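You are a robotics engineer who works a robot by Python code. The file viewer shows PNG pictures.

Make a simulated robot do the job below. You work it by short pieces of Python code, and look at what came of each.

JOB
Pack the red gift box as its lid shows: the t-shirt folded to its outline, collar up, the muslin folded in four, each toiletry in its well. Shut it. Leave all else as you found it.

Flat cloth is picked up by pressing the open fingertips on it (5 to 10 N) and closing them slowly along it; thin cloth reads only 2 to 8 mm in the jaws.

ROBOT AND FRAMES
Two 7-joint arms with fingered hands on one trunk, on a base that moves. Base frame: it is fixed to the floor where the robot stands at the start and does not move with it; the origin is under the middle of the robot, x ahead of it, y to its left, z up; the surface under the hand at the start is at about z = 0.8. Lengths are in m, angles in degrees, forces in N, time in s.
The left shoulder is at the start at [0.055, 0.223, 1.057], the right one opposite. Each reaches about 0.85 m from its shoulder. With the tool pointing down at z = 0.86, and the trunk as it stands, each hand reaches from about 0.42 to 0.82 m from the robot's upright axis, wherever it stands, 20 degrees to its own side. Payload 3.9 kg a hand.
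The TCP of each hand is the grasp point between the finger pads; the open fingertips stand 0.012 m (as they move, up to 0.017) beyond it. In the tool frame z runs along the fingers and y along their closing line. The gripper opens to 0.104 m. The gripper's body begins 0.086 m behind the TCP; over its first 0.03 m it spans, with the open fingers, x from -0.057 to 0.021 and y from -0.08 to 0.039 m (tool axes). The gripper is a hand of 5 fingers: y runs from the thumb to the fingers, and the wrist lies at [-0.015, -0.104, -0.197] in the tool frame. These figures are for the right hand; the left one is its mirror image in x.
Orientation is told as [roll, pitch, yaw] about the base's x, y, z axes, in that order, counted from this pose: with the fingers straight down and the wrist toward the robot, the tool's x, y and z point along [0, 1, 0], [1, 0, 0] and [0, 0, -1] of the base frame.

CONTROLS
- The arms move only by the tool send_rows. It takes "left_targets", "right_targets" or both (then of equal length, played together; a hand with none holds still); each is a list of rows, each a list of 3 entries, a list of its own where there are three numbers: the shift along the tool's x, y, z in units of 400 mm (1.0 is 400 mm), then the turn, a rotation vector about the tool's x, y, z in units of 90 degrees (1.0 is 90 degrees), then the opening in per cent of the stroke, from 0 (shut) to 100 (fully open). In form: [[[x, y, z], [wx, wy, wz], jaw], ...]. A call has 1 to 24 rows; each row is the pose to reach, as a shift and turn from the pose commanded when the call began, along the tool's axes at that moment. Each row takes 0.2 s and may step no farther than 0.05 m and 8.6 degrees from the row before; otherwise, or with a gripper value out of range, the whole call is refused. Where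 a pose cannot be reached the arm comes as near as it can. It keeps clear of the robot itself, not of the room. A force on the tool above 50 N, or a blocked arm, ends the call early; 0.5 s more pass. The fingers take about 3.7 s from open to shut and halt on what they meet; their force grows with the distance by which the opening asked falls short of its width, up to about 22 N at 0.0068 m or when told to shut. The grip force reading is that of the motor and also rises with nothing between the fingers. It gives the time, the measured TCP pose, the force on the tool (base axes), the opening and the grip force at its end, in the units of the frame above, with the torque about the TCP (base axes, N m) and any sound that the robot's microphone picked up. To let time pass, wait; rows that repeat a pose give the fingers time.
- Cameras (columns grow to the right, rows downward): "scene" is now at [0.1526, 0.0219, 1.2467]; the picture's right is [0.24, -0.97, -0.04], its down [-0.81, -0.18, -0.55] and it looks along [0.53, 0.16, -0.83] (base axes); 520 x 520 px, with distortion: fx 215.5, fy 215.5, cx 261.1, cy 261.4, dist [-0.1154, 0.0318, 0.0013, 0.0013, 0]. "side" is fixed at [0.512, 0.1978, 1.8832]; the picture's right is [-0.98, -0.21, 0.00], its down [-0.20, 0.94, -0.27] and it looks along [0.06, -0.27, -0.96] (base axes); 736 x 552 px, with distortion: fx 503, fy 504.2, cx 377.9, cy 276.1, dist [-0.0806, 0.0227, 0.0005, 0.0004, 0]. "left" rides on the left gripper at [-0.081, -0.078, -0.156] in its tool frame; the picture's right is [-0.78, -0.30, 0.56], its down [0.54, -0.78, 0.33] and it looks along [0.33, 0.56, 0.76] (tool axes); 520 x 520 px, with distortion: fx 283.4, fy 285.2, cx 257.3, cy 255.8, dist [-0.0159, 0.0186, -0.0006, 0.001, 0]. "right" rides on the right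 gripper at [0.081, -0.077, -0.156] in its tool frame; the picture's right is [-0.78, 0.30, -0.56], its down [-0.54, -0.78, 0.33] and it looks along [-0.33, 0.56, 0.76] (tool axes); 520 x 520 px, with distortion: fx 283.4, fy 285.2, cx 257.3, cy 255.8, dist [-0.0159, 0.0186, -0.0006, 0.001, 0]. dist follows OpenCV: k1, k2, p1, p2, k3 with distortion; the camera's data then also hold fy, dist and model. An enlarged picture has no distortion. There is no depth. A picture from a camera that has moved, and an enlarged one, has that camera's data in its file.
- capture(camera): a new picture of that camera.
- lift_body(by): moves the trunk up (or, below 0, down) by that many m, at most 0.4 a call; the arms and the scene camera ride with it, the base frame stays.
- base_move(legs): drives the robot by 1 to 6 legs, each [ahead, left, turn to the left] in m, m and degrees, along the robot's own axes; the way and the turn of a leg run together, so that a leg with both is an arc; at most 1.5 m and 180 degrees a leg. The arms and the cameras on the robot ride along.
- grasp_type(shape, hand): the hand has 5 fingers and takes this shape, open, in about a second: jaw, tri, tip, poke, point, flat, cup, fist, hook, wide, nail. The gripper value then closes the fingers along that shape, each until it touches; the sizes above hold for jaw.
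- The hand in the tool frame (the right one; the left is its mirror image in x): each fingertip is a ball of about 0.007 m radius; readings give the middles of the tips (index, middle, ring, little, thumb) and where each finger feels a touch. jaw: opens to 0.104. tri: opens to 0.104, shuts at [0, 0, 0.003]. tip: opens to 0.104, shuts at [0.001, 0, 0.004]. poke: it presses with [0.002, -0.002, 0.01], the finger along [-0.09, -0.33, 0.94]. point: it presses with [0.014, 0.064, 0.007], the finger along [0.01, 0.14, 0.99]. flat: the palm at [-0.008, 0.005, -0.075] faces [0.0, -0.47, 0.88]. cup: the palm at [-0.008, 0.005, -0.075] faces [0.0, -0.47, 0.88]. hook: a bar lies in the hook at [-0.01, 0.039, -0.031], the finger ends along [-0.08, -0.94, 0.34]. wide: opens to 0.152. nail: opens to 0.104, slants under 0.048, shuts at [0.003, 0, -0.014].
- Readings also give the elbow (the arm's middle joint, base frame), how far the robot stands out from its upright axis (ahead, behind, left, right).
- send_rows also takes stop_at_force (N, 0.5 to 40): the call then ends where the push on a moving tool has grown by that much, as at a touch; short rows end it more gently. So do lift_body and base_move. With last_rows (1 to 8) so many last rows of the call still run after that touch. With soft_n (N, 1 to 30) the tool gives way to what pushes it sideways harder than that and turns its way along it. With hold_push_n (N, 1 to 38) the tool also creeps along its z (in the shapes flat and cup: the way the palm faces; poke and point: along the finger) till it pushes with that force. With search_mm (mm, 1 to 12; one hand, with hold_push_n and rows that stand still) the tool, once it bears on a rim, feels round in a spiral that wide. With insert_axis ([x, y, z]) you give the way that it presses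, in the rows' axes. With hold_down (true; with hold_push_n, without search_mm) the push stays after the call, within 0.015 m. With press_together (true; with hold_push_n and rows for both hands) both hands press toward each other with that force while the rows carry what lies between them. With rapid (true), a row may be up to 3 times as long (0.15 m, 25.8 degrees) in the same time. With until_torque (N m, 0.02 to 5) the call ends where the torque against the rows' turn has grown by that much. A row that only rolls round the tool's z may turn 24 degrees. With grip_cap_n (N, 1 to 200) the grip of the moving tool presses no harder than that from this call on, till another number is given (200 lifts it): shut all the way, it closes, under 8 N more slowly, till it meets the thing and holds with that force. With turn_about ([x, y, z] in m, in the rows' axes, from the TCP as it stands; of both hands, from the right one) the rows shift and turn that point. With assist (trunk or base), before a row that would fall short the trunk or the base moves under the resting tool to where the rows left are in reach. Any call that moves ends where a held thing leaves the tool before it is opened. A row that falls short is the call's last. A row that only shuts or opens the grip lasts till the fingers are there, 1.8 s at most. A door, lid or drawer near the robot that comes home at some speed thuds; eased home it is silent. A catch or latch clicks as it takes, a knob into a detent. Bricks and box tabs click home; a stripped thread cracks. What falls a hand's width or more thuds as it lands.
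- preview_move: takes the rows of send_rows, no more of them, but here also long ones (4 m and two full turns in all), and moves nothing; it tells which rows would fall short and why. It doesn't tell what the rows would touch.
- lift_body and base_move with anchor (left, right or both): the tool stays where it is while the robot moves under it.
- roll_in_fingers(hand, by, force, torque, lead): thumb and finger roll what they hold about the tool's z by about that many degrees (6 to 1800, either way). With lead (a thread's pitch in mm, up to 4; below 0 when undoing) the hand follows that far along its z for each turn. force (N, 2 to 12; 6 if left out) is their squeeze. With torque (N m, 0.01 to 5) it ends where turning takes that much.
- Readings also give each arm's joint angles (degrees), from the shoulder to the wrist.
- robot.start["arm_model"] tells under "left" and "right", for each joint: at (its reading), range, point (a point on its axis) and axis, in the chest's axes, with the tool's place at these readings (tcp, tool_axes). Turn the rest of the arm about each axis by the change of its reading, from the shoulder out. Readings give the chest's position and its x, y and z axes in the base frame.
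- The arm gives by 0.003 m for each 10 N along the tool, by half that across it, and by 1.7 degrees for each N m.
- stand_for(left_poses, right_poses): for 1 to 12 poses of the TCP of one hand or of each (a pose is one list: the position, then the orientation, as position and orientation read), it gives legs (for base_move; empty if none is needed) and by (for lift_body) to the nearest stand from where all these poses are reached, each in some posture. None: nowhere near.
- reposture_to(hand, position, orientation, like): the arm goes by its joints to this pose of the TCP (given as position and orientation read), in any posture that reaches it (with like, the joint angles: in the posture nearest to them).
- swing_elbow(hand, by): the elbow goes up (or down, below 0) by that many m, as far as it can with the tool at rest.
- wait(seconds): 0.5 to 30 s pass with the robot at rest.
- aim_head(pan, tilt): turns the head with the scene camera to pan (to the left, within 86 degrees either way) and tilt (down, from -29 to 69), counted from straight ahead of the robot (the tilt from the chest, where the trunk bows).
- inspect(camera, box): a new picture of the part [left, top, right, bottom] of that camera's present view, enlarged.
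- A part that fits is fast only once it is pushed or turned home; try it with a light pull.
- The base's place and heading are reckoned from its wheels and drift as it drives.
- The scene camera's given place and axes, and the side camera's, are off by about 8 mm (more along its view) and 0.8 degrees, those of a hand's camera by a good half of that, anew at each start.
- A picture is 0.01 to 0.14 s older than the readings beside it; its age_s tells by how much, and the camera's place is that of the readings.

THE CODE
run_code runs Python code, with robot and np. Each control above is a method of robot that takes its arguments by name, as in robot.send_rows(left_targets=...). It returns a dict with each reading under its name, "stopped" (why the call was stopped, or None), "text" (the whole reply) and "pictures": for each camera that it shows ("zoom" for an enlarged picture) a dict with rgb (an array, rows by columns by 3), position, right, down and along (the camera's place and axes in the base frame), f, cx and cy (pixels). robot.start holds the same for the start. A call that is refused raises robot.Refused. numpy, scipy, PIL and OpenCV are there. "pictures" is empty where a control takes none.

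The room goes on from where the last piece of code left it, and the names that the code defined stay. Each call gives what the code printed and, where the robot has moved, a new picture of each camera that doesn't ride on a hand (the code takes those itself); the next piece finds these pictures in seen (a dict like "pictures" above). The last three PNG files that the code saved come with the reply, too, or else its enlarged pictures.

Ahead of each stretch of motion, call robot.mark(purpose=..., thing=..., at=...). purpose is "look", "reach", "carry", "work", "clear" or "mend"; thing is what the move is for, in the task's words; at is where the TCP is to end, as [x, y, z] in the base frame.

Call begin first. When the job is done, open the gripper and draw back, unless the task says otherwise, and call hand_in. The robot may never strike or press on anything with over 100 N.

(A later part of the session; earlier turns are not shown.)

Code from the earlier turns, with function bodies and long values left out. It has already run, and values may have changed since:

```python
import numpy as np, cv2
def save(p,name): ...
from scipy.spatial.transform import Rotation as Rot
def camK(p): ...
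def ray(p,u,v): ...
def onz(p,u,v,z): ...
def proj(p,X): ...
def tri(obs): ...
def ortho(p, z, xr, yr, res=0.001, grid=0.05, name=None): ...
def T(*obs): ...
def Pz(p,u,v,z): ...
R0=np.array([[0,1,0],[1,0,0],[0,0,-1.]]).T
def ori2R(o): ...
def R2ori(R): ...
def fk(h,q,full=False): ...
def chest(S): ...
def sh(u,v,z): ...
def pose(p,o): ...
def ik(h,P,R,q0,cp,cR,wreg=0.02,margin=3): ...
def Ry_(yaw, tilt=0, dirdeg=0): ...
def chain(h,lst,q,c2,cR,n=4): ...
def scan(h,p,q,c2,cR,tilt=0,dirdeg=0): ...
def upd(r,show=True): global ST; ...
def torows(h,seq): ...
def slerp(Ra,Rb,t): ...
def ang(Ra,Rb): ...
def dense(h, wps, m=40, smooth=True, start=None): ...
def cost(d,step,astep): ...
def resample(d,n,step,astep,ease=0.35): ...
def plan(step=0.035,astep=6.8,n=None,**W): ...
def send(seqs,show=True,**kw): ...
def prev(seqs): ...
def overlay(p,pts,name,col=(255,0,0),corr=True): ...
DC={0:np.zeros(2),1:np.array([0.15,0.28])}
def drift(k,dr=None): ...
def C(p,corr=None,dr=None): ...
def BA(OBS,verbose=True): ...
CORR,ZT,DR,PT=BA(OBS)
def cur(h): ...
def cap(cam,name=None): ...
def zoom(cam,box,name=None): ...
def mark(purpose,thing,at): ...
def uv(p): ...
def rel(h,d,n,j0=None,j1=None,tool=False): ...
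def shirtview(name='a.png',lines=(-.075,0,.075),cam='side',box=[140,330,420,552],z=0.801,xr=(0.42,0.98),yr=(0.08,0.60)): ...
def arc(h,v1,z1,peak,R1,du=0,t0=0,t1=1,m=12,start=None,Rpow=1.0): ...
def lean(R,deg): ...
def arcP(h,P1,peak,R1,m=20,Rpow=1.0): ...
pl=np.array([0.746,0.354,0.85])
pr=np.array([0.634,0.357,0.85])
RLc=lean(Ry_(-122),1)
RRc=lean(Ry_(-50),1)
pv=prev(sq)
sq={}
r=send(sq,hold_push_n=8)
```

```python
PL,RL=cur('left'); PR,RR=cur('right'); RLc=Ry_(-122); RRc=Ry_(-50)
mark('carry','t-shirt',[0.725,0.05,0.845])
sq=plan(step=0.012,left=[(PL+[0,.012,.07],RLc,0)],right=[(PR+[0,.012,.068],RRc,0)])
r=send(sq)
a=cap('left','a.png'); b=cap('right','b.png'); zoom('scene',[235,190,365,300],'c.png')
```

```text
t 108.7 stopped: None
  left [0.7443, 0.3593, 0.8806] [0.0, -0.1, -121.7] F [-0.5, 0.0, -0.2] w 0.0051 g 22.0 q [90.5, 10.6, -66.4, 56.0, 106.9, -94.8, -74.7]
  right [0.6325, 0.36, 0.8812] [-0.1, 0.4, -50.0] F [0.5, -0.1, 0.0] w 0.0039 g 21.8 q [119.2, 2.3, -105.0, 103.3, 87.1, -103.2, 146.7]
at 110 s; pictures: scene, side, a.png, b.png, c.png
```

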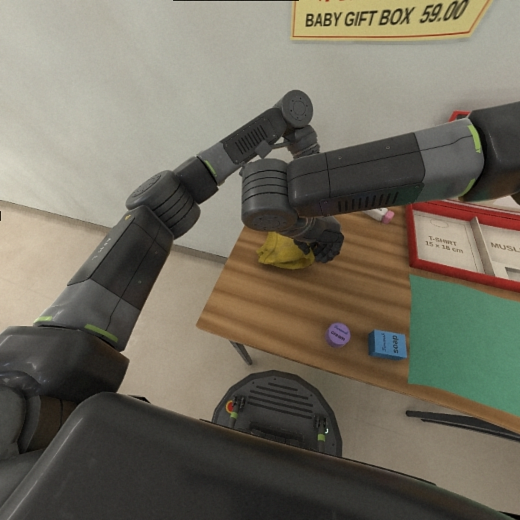

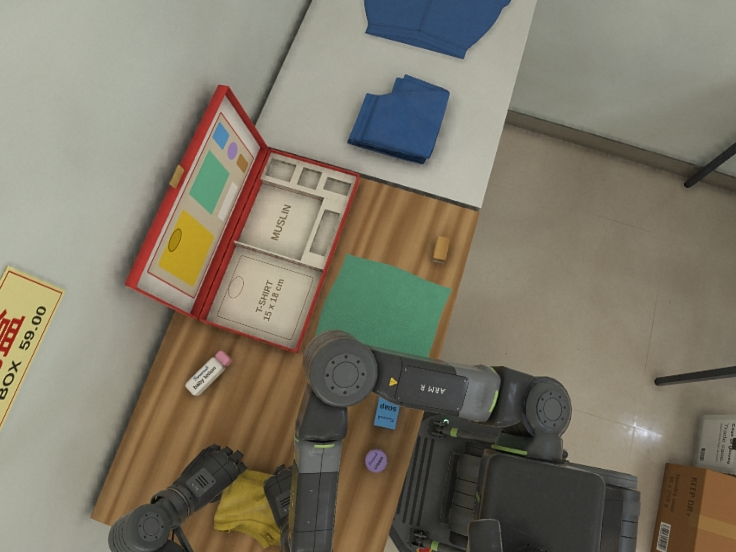

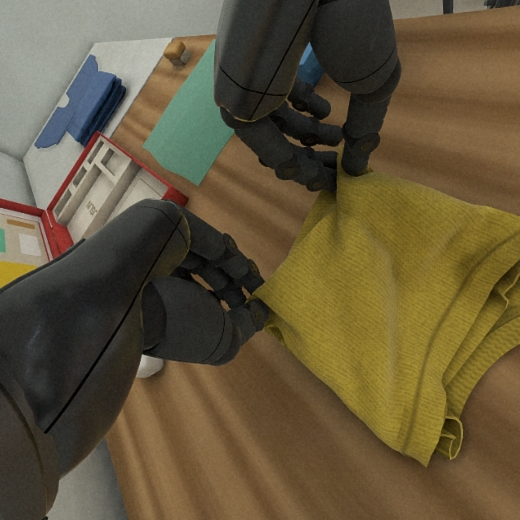

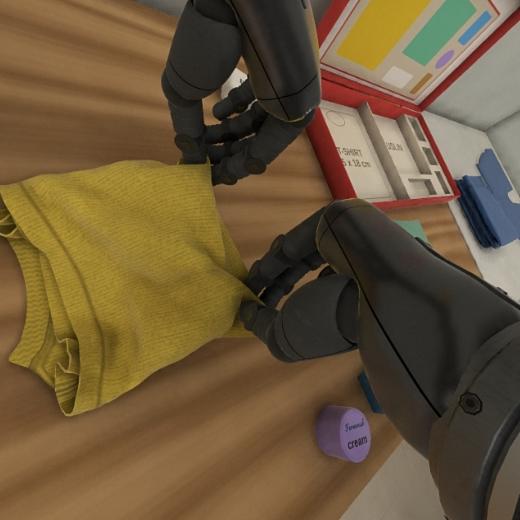

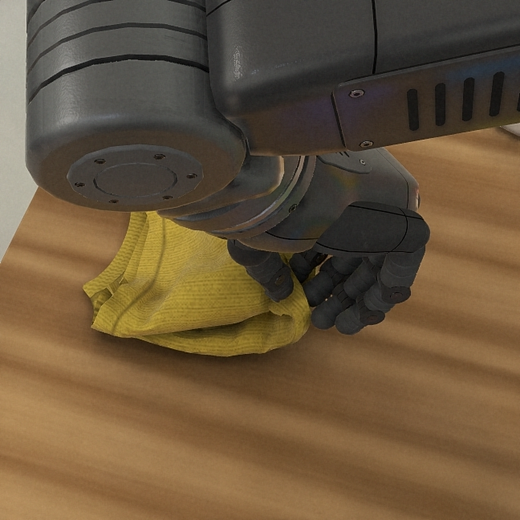

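```python
PL,RL=cur('left'); PR,RR=cur('right'); M0=(PL+PR)/2; dL=PL-M0; dR=PR-M0
print(M0,dL,np.degrees(np.arctan2(dL[1],dL[0])))
def pair(M,rot,tilt=0):
    Rz=Rot.from_euler('z',rot,degrees=True).as_matrix(); Tt=Ry_(0,tilt,-5)@R0.T
    return (np.array(M)+Rz@dL,Tt@Rz@RL,0),(np.array(M)+Rz@dR,Tt@Rz@RR,0)
wp=[pair([M0[0],M0[1]+.01,0.95],0),pair([M0[0],M0[1]+.01,1.005],3)]+[pair([M0[0]+0.0*t,M0[1]+.01-0.02*t,1.005+0.04*min(1,2*t)],3+82*t) for t in np.linspace(0.1,1,10)]
sq=plan(step=0.022,astep=5.5,left=[w[0] for w in wp],right=[w[1] for w in wp]); print(len(sq['left']))
pv=prev(sq)
if 'every row' in pv['text']:
    r=send(sq)
    a=cap('left','a.png'); b=cap('right','b.png'); zoom('scene',[230,120,400,290],'c.png')
```

```text
[0.6904 0.3625 0.8809] [ 0.0559 -0.0004 -0.0003] -0.42719904964620026
21
every row is in reach
left fingertips at the last pose, as now bent (base frame): [[0.701, 0.393, 1.039], [0.706, 0.409, 1.041], [0.714, 0.423, 1.044], [0.725, 0.435, 1.056], [0.692, 0.404, 1.044]]
right fingertips at the last pose, as now bent (base frame): [[0.688, 0.305, 1.041], [0.698, 0.292, 1.041], [0.703, 0.274, 1.045], [0.713, 0.262, 1.057], [0.678, 0.293, 1.044]]
t 115.4 stopped: None
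  left [0.6929, 0.4044, 1.0439] [0.2, -0.1, -36.6] F [0.4, -0.2, -0.3] w 0.0047 g 22.3 q [111.4, 33.5, -71.0, 104.2, 84.6, -82.1, 36.1]
  right [0.6831, 0.2948, 1.0446] [0.0, 0.8, 35.3] F [-0.1, -0.1, 0.0] w 0.0039 g 22.4 q [123.3, 37.4, -85.3, 106.4, 92.4, -73.5, 38.2]
at 116 s; pictures: scene, side, a.png, b.png, c.png
```

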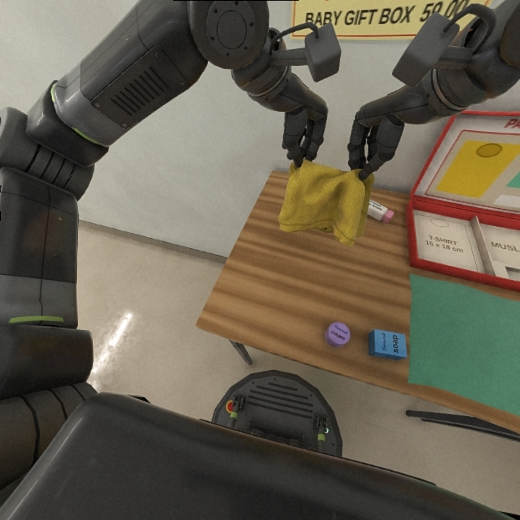

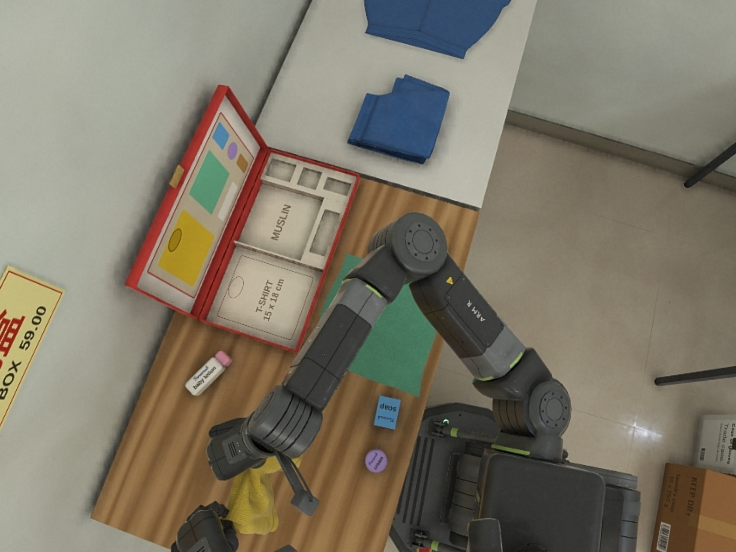

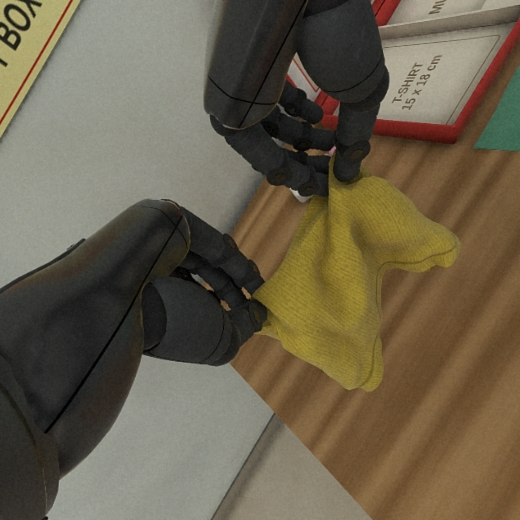

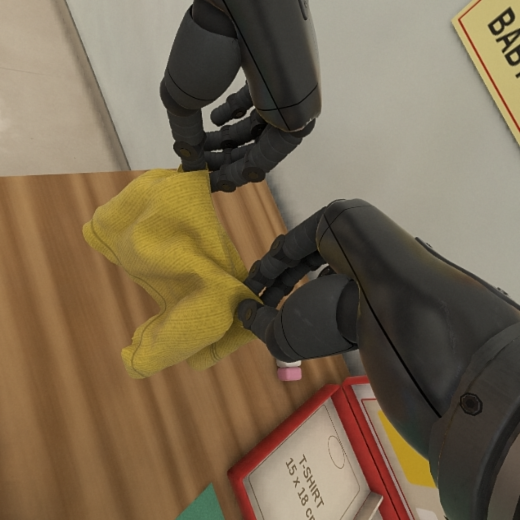

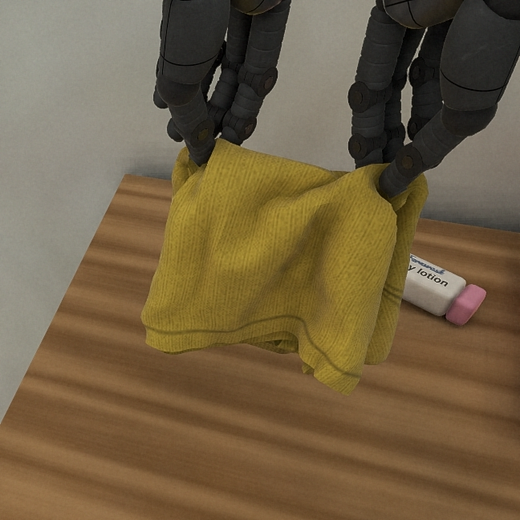

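```python
mark('carry','t-shirt',[0.725,0.05,0.845])
r=upd(robot.base_move(legs=[[-0.035,-0.345,0]])); print(r['robot x, y, heading'],r['chest position'])
STAND=3; DC[3]=np.array(r['robot x, y, heading'][:2]); DR[3]=np.zeros(3)
Y9=zoom('scene',[200,130,460,390]); overlay(Y9,list(PT.values()),'a.png')
Y10=cap('right'); overlay(Y10,list(PT.values()),'b.png')
Y11=zoom('side',[190,200,420,400],'c.png')
for p in (Y9,Y10): print({k:np.round(proj(C(p),PT[k])[0],1) for k in ['mFL','mNL','mFR','mNR','soap1','soap2','soap3','soap4','ell','oFL','oFR','divB','wellL']})
```

```text
t 119.0 stopped: None
  left [0.6601, 0.068, 1.0439] [0.2, 0.2, -36.7] F [0.4, -0.2, -0.4] w 0.0047 g 22.5 q [111.4, 33.3, -71.0, 103.9, 84.8, -82.3, 35.9]
  right [0.6499, -0.0414, 1.0445] [0.1, 0.8, 35.2] F [-0.5, -0.2, 0.2] w 0.0039 g 22.1 q [123.3, 37.4, -85.3, 106.4, 92.4, -73.5, 38.2]
[0.1633, 0.0212, -0.1] [0.1823, 0.0186, 1.0632]
{'mFL': array([148. , 228.5]), 'mNL': array([ 82.7, 391. ]), 'mFR': array([324.8, 271.3]), 'mNR': array([308. , 468.1]), 'soap1': array([ 85.5, 312.7]), 'soap2': array([ 75.7, 345.9]), 'soap3': array([ 27.6, 337. ]), 'soap4': array([ 39.1, 304.7]), 'ell': array([237. , 148.5]), 'oFL': array([196.5, 136.1]), 'oFR': array([282.3, 150. ]), 'divB': array([301.3, 133.8]), 'wellL': array([312.9, 213.4])}
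{'mFL': array([123.1, 237.2]), 'mNL': array([-219.4,  292.2]), 'mFR': array([183.8, 411.4]), 'mNR': array([-172. ,  649.2]), 'soap1': array([-72.2, 231.2]), 'soap2': array([-156.7,  245.2]), 'soap3': array([-195. ,  180.4]), 'soap4': array([-101.7,  174.7]), 'ell': array([258.4, 263. ]), 'oFL': array([248.9, 225.3]), 'oFR': array([280.2, 297.6]), 'divB': array([300.1, 302.7]), 'wellL': array([231. , 362.6])}
at 120 s; pictures: scene, side, a.png, b.png, c.png
```

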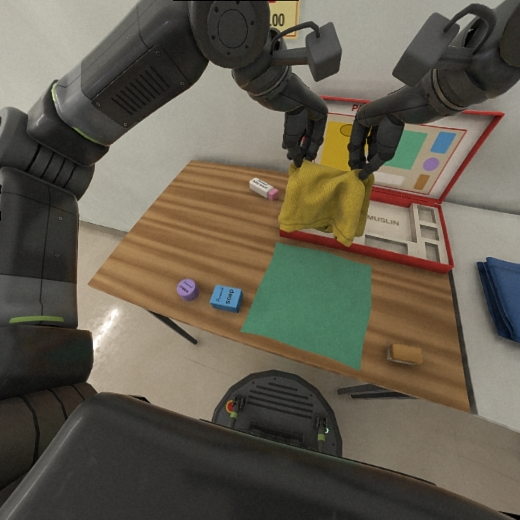

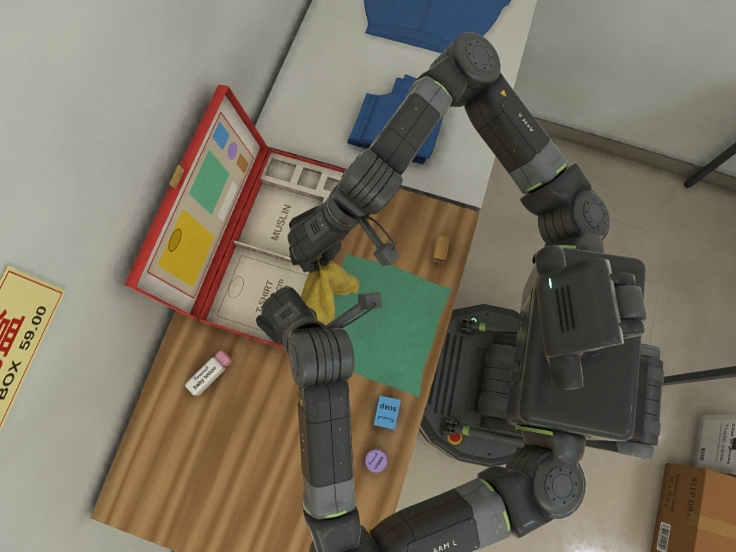

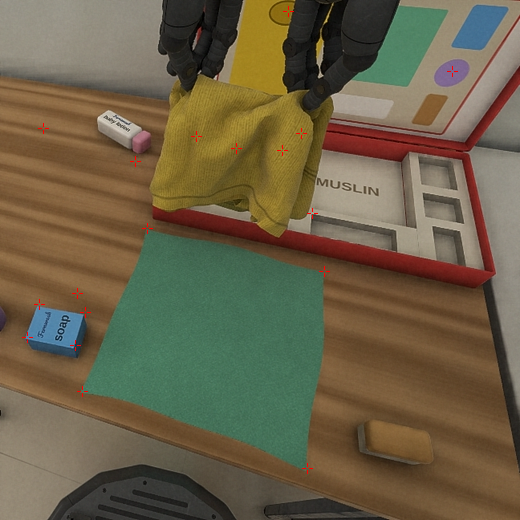

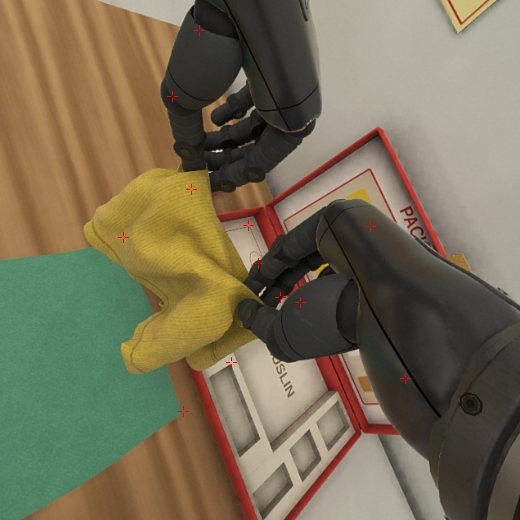

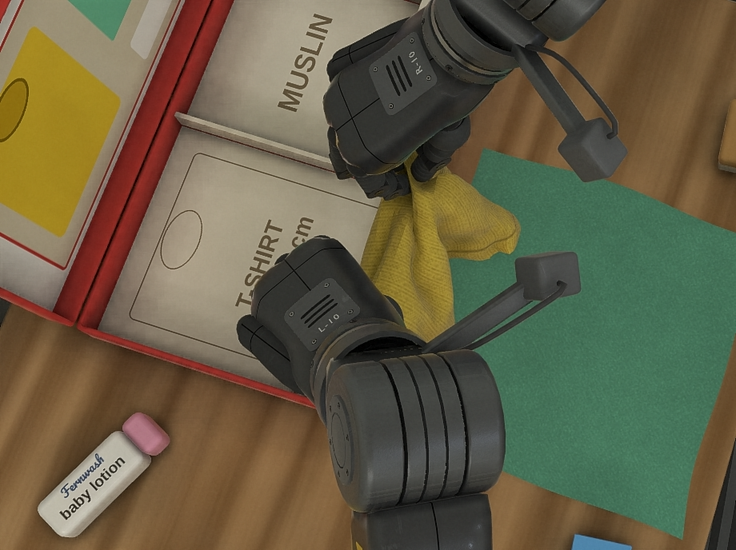

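```python
zl=zoom('left',[240,130,480,400],'a.png'); zr=zoom('right',[60,150,300,400],'b.png'); zs=zoom('scene',[265,150,385,260],'c.png')
print(cur('left')[0],cur('right')[0])
```

```text
[0.6601 0.068  1.0439] [ 0.6499 -0.0414  1.0445]
at 120 s; pictures: a.png, b.png, c.png
```

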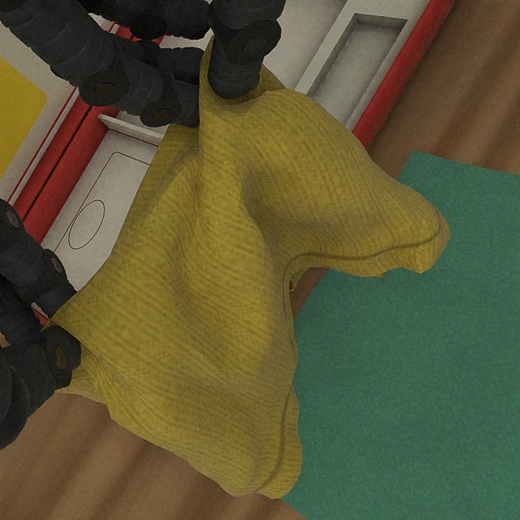

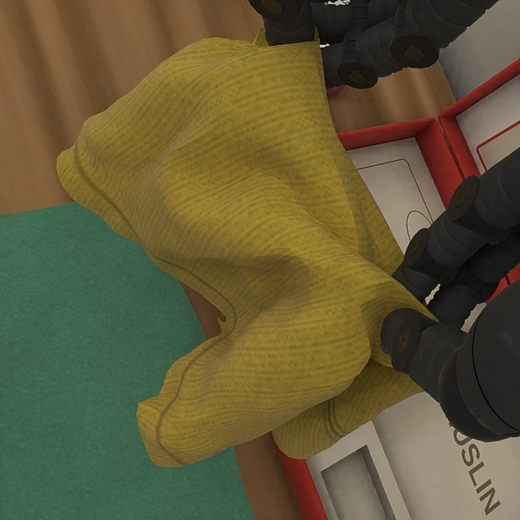

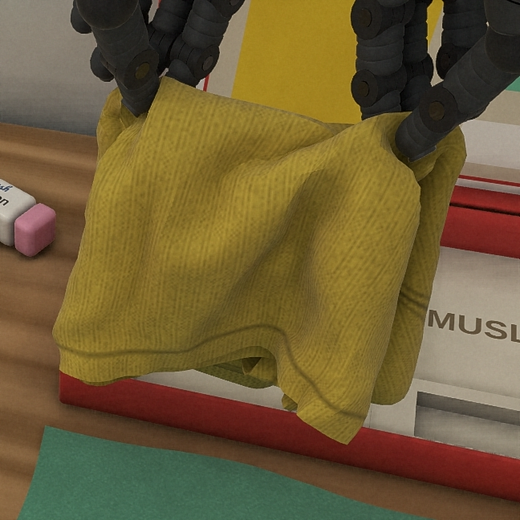

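```python
print('hem R',T((zs,346,444),(zl,452,232),(zr,156,464)))
print('hem L',T((zs,60,374),(zl,283,498),(zr,57,160)))
print('hem mid',T((zs,262,345),(zl,291,278),(zr,222,318)))
print('shoulder R',T((zs,403,402),(zr,283,455)))
print('top R',T((zs,464,135),(zr,425,388)))
```

```text
hem R (array([ 0.5862, -0.048 ,  0.9236]), [0.0007, 0.0013, 0.0015])
hem L (array([0.6024, 0.0882, 0.9257]), [0.0022, 0.0011, 0.0021])
hem mid (array([ 0.6362, -0.0053,  0.9291]), [0.001, 0.0021, 0.0022])
shoulder R (array([ 0.6431, -0.0825,  0.8959]), [0.0012, 0.0012])
top R (array([ 0.6399, -0.0569,  1.0483]), [0.0021, 0.0021])
at 120 s; pictures: none, as the robot has not moved
```

```python
def ycl(x): return -0.004-0.085*(x-0.80)+0.007
wp=[pair([0.73,ycl(0.73),1.04],85,-20),pair([0.82,ycl(0.82),1.0],85,-45)]
sq=plan(step=0.018,astep=4,left=[w[0] for w in wp],right=[w[1] for w in wp]); print(len(sq['left']))
pv=prev(sq)
if 'every row' in pv['text']:
    r=send(sq); print(r['left_elbow'],r['right_elbow'])
    zl=cap('left','a.png'); zr=cap('right','b.png'); zs=zoom('side',[190,200,420,400],'c.png')
```

```text
12
every row is in reach
left fingertips at the last pose, as now bent (base frame): [[0.833, 0.045, 1.003], [0.837, 0.061, 1.007], [0.84, 0.076, 1.013], [0.839, 0.09, 1.028], [0.825, 0.058, 0.999]]
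right fingertips at the last pose, as now bent (base frame): [[0.822, -0.043, 1.001], [0.827, -0.057, 1.007], [0.828, -0.074, 1.016], [0.826, -0.085, 1.032], [0.812, -0.054, 0.997]]
t 122.9 stopped: None
  left [0.8256, 0.057, 0.9997] [27.8, -36.8, -46.4] F [1.1, -0.4, 0.3] w 0.0047 g 21.7 q [92.1, 33.8, -76.3, 102.3, 22.7, -48.6, 41.6]
  right [0.8152, -0.0537, 1.001] [-32.7, -32.4, 44.8] F [-0.3, 0.4, 0.7] w 0.0039 g 22.1 q [106.6, 38.0, -93.1, 106.7, 24.0, -51.6, 50.8]
[0.5, 0.409, 1.029] [0.488, -0.389, 1.093]
at 124 s; pictures: scene, side, a.png, b.png, c.png
```

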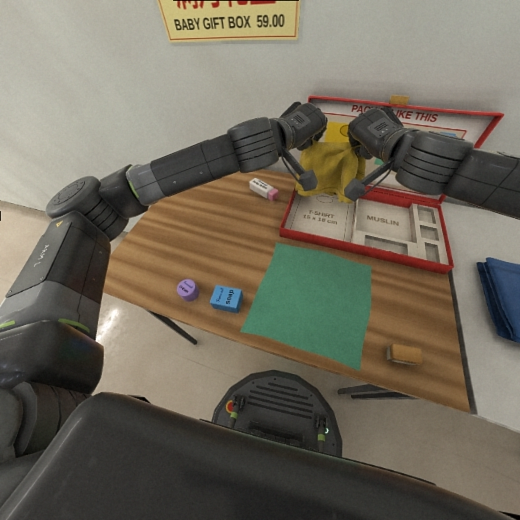

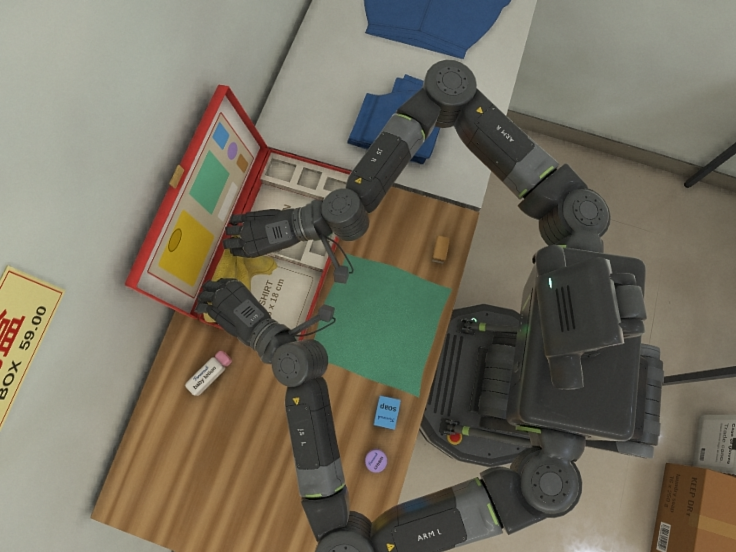

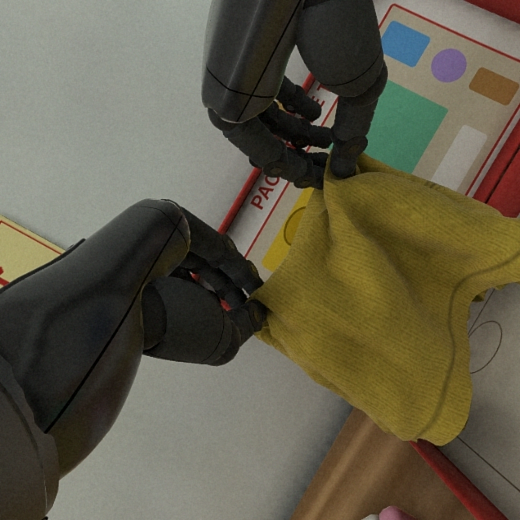

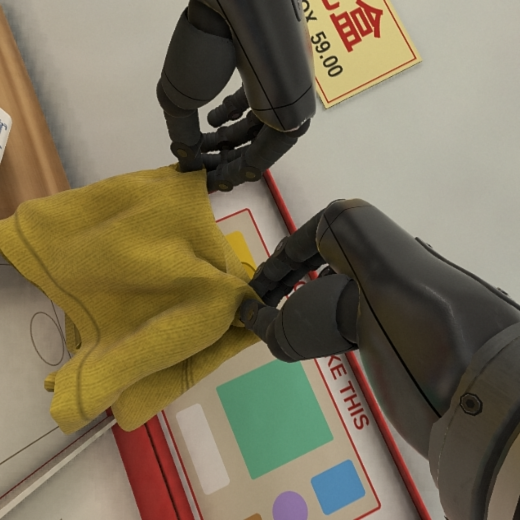

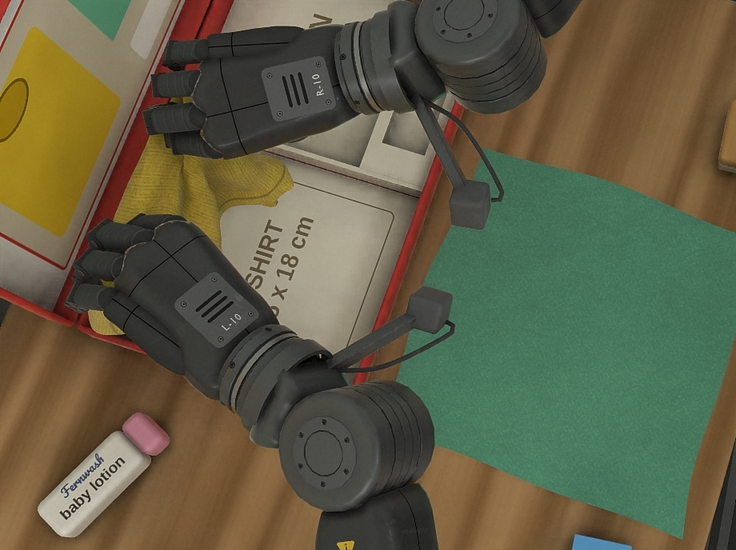

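```python
zc=zoom('scene',[285,125,385,215],'a.png'); zr2=zoom('right',[0,200,260,460],'b.png'); zl2=zoom('left',[280,160,520,470],'c.png')
```

```text
at 125 s; pictures: a.png, b.png, c.png
```

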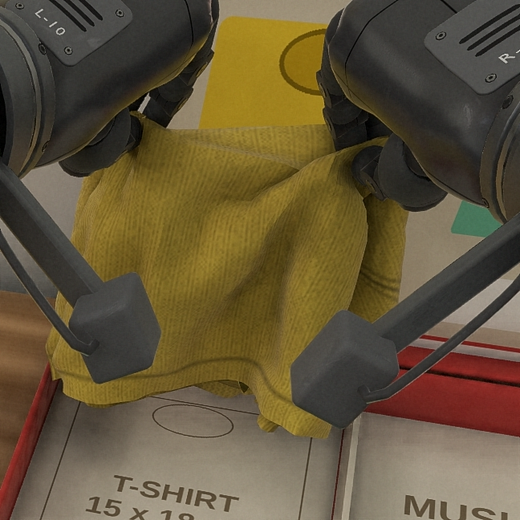

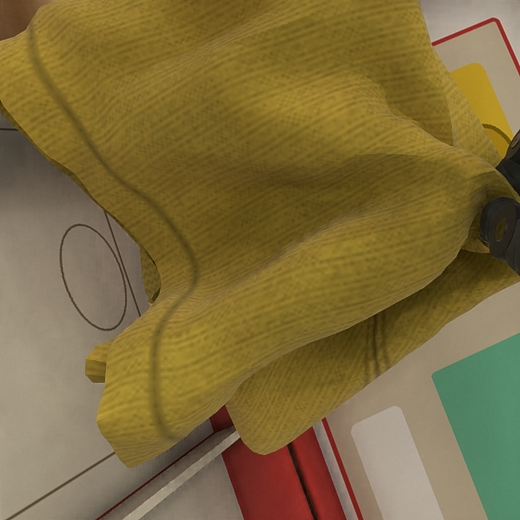

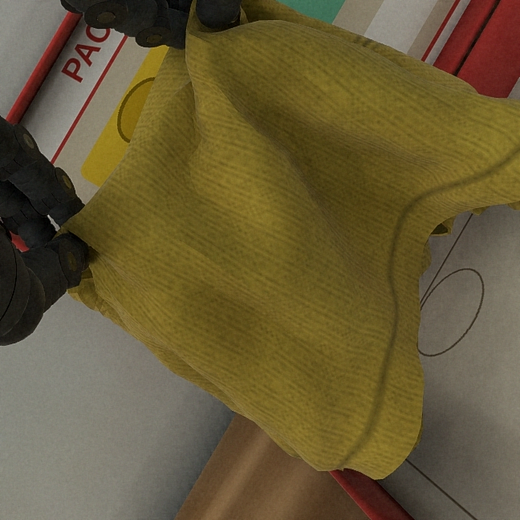

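```python
print('hem R',T((zc,328,437),(zr2,128,466),(zs,292,180)))
print('hem L',T((zc,62,392),(zl2,378,478),(zr2,0,92)))
print('hem mid',T((zc,240,381),(zl2,428,238),(zr2,161,285)))
for x in [0.82,0.83,0.84,0.85]:
    c,w=ray(C(zr2),262,454); print('shR',c+w*(x-c[0])/w[0], proj(C(zs),c+w*(x-c[0])/w[0]))
for z in [0.85,0.9,0.95]: print(Pz(zs,97,333,z))
```

```text
hem R (array([ 0.7731, -0.0675,  0.8769]), [0.0029, 0.0046, 0.0073])
hem L (array([0.8466, 0.0753, 0.821 ]), [0.0057, 0.0037, 0.0048])
hem mid (array([ 0.8409, -0.0288,  0.8533]), [0.0011, 0.0005, 0.0007])
shR [ 0.82   -0.1001  0.8805] [[245.8537 118.301 ]]
shR [ 0.83   -0.1039  0.8726] [[237.052  114.7679]]
shR [ 0.84   -0.1076  0.8647] [[228.3982 111.2941]]
shR [ 0.85   -0.1114  0.8568] [[219.8886 107.8782]]
[0.8935 0.0832 0.85  ]
[0.8749 0.0889 0.9   ]
[0.8563 0.0946 0.95  ]
at 125 s; pictures: none, as the robot has not moved
```

```python
wp=[pair([0.852,ycl(0.852)+.002,0.985],85,-47),pair([0.856,ycl(0.856)+.002,0.965],85,-48),pair([0.848,ycl(0.848)+.002,0.932],85,-48)]
sq=plan(step=0.011,astep=4,left=[w[0] for w in wp],right=[w[1] for w in wp]); print(len(sq['left']))
r=send(sq,stop_at_force=6); print(r['left_elbow'],r['right_elbow'])
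zl=cap('left','a.png'); zr=cap('right','b.png'); zs=zoom('scene',[270,135,385,245],'c.png')
```

```text
9
t 128.6 stopped: None
  left [0.854, 0.0567, 0.9315] [30.5, -39.6, -47.9] F [1.0, -0.5, 0.2] w 0.0047 g 22.1 q [81.6, 31.5, -75.5, 95.9, 6.5, -40.6, 46.4]
  right [0.8429, -0.0548, 0.9315] [-35.2, -34.7, 45.9] F [0.0, 0.3, 0.6] w 0.0039 g 21.9 q [96.3, 36.2, -94.1, 101.2, 6.9, -47.2, 57.9]
[0.496, 0.398, 0.975] [0.496, -0.381, 1.042]
at 129 s; pictures: scene, side, a.png, b.png, c.png
```

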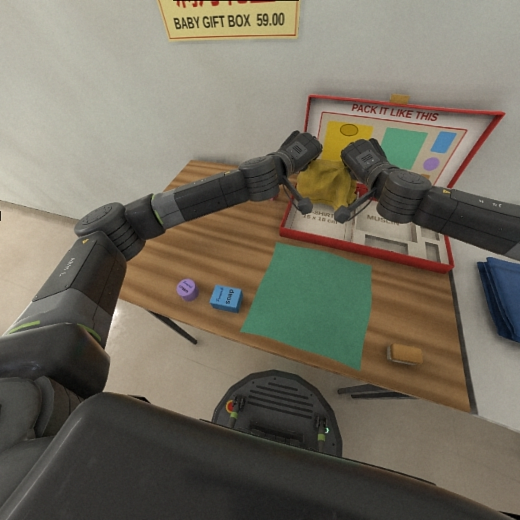

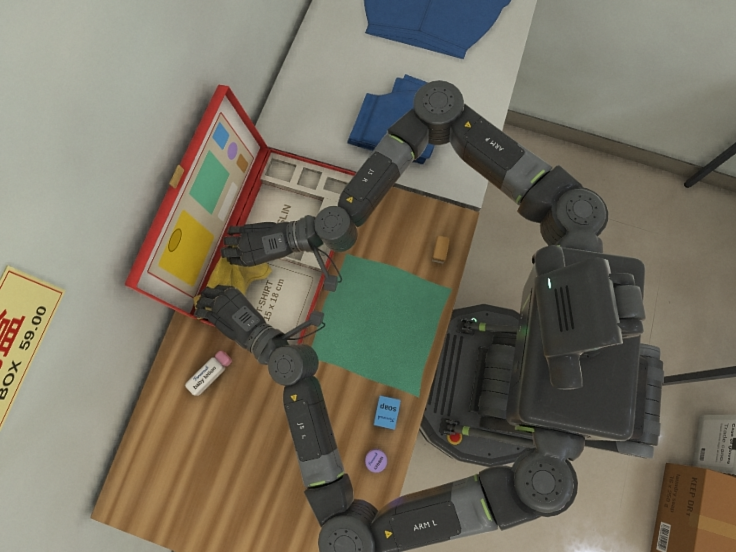

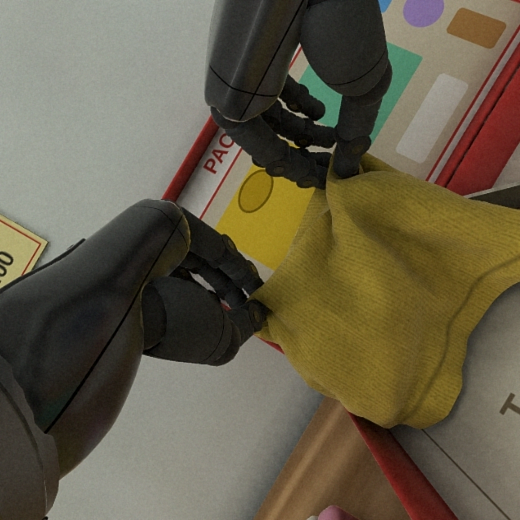

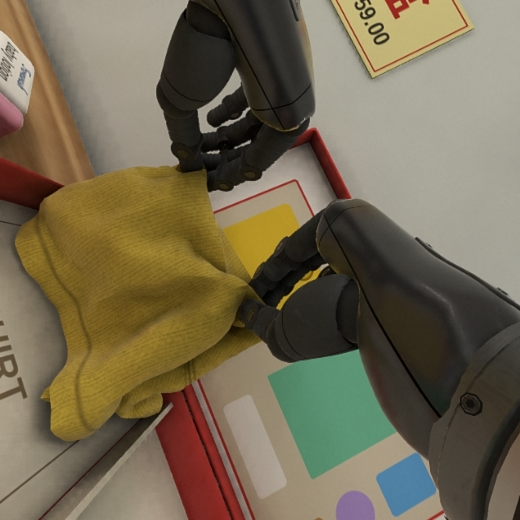

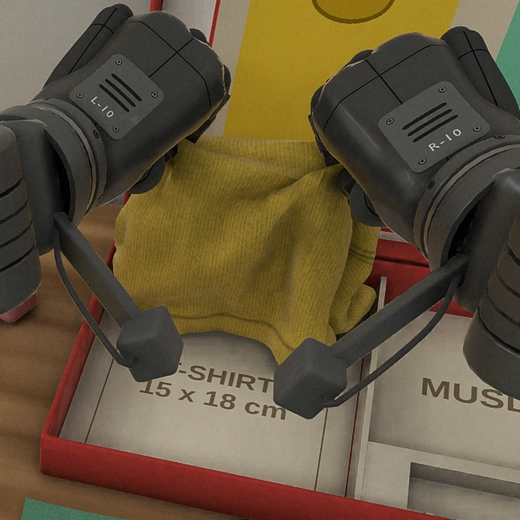

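```python
wp=[pair([0.80,ycl(0.80)+.001,0.928],85,-48),pair([0.76,ycl(0.76),0.915],85,-48)]
sq=plan(step=0.011,astep=4,left=[w[0] for w in wp],right=[w[1] for w in wp]); print(len(sq['left']))
r=send(sq); print(r['left_elbow'],r['right_elbow'])
zl=cap('left','a.png'); zr=cap('right','b.png'); zs=zoom('side',[185,215,345,365],'c.png')
```

```text
9
t 131.1 stopped: None
  left [0.7645, 0.0623, 0.9156] [30.2, -38.9, -47.7] F [1.0, -0.3, 0.5] w 0.0047 g 21.7 q [75.9, 38.4, -75.3, 116.1, 1.1, -52.9, 49.8]
  right [0.7547, -0.0494, 0.9154] [-35.8, -34.4, 46.3] F [-0.3, 0.5, 0.5] w 0.0039 g 21.8 q [92.8, 40.8, -94.5, 119.9, 1.5, -61.5, 60.2]
[0.468, 0.431, 0.955] [0.48, -0.402, 1.027]
at 131 s; pictures: scene, side, a.png, b.png, c.png
```

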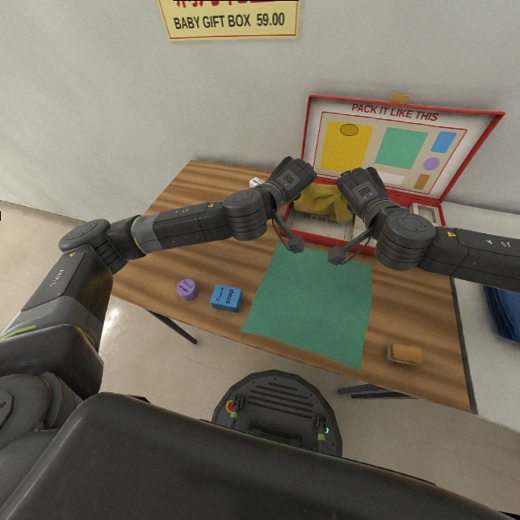

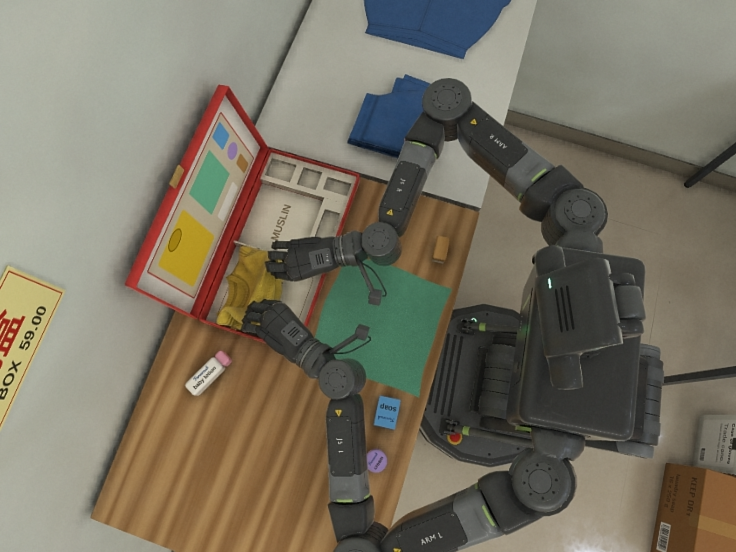

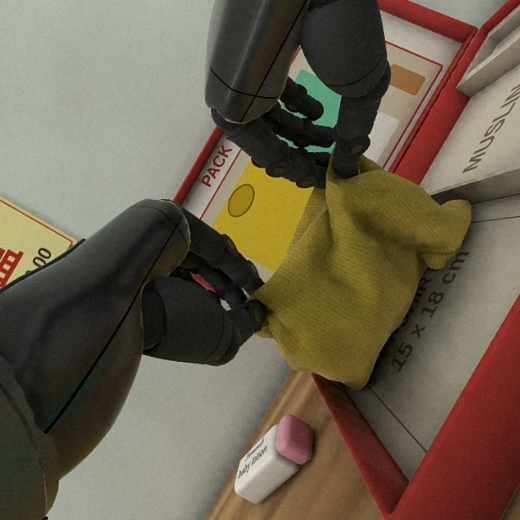

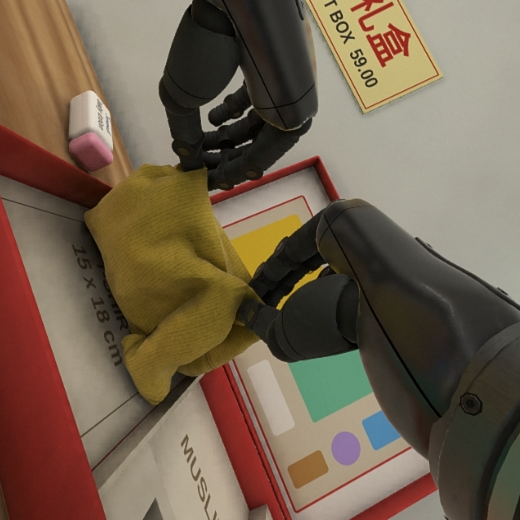

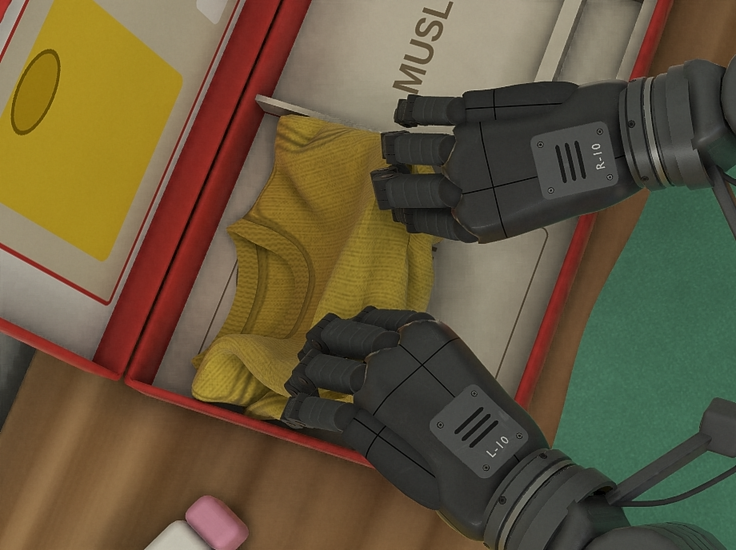

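```python
wp=[pair([0.735,ycl(0.735),0.90],85,-48),pair([0.718,ycl(0.718),0.875],85,-46)]
sq=plan(step=0.009,astep=4,left=[w[0] for w in wp],right=[w[1] for w in wp]); print(len(sq['left']))
r=send(sq); print(r['left_elbow'],r['right_elbow'])
zl=zoom('left',[230,130,490,440],'a.png'); zr=zoom('right',[40,150,300,440],'b.png'); zs=zoom('side',[185,215,345,365],'c.png')
```

```text
7
t 133.9 stopped: None
  left [0.7234, 0.0652, 0.8743] [28.6, -38.2, -46.8] F [0.9, -0.5, 0.7] w 0.0047 g 21.5 q [69.1, 40.7, -77.1, 122.1, -6.5, -55.7, 53.5]
  right [0.7131, -0.0457, 0.8763] [-33.4, -32.9, 45.0] F [0.0, 0.4, 0.6] w 0.0039 g 22.0 q [88.0, 41.2, -96.9, 125.7, -3.4, -67.0, 63.1]
[0.447, 0.442, 0.931] [0.475, -0.404, 1.005]
at 135 s; pictures: scene, side, a.png, b.png, c.png
```

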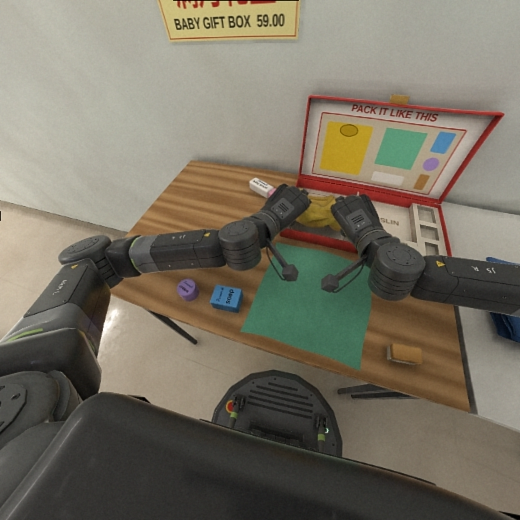

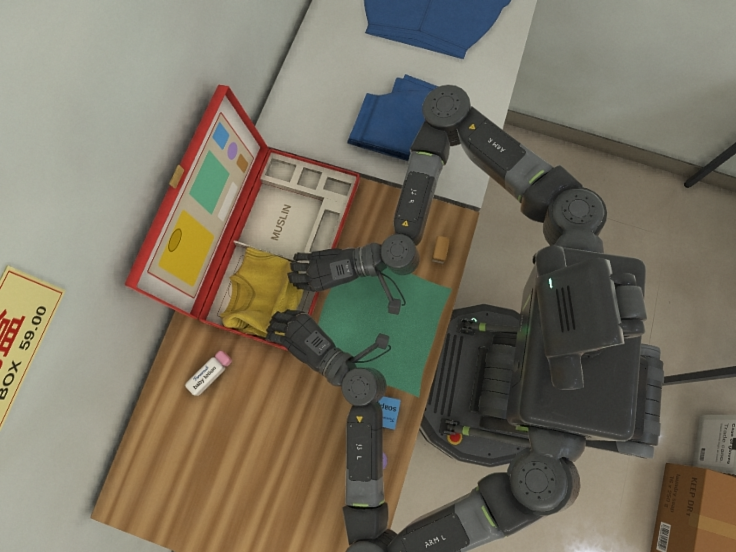

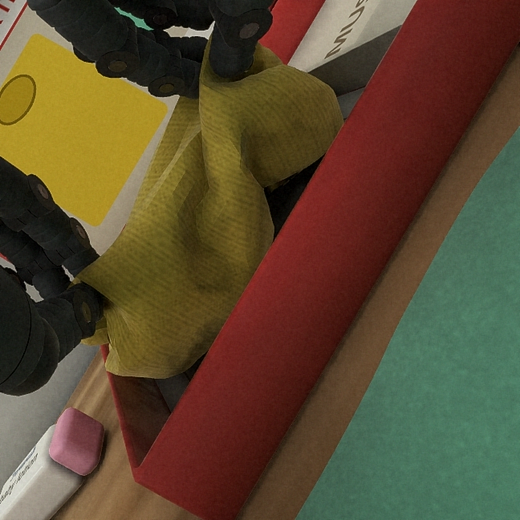

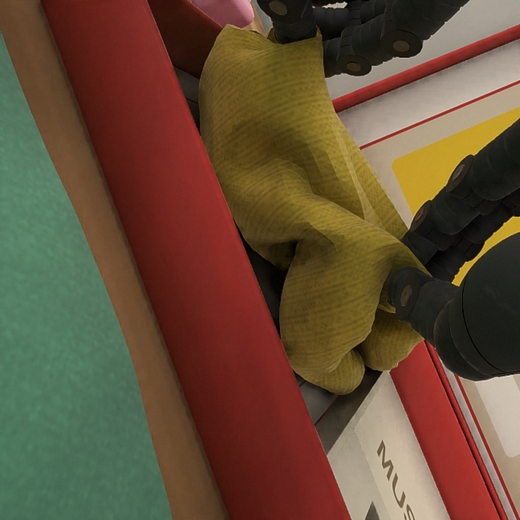

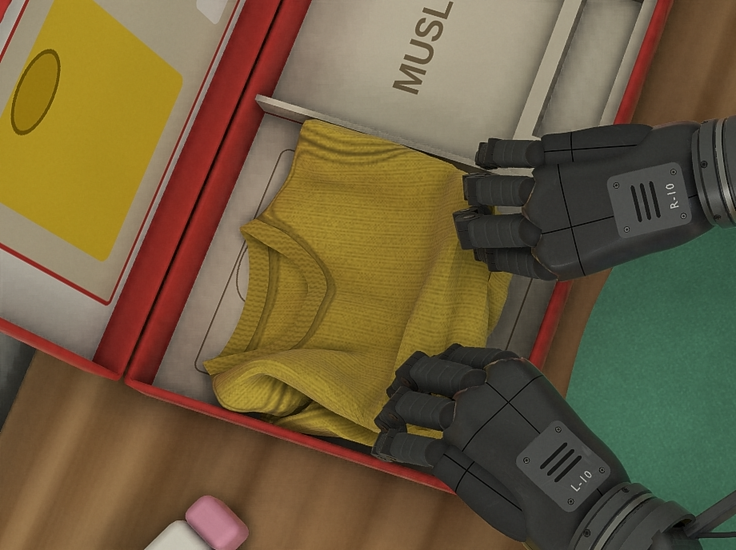

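```python
wp=[pair([0.714,ycl(0.714)-.002,0.860],85,-42),pair([0.713,ycl(0.713)-.003,0.848],85,-36)]
sq=plan(step=0.008,astep=3,left=[w[0] for w in wp],right=[w[1] for w in wp]); print(len(sq['left']))
r=send(sq,stop_at_force=5); print(r['left_elbow'],r['right_elbow'])
zl=zoom('left',[200,130,460,440],'a.png'); zr=zoom('right',[60,150,320,440],'b.png'); zs=zoom('side',[185,215,345,365],'c.png')
```

```text
5
t 136.3 stopped: None
  left [0.7179, 0.0631, 0.848] [21.0, -30.3, -42.6] F [0.6, -0.2, 0.2] w 0.0047 g 22.1 q [72.0, 39.8, -78.1, 120.2, 6.8, -57.1, 50.5]
  right [0.7072, -0.0482, 0.8478] [-25.3, -26.3, 40.7] F [0.0, 0.1, 0.7] w 0.0039 g 22.1 q [89.3, 41.3, -97.3, 123.8, 7.4, -64.1, 62.8]
[0.456, 0.437, 0.941] [0.475, -0.405, 1.011]
at 136 s; pictures: scene, side, a.png, b.png, c.png
```

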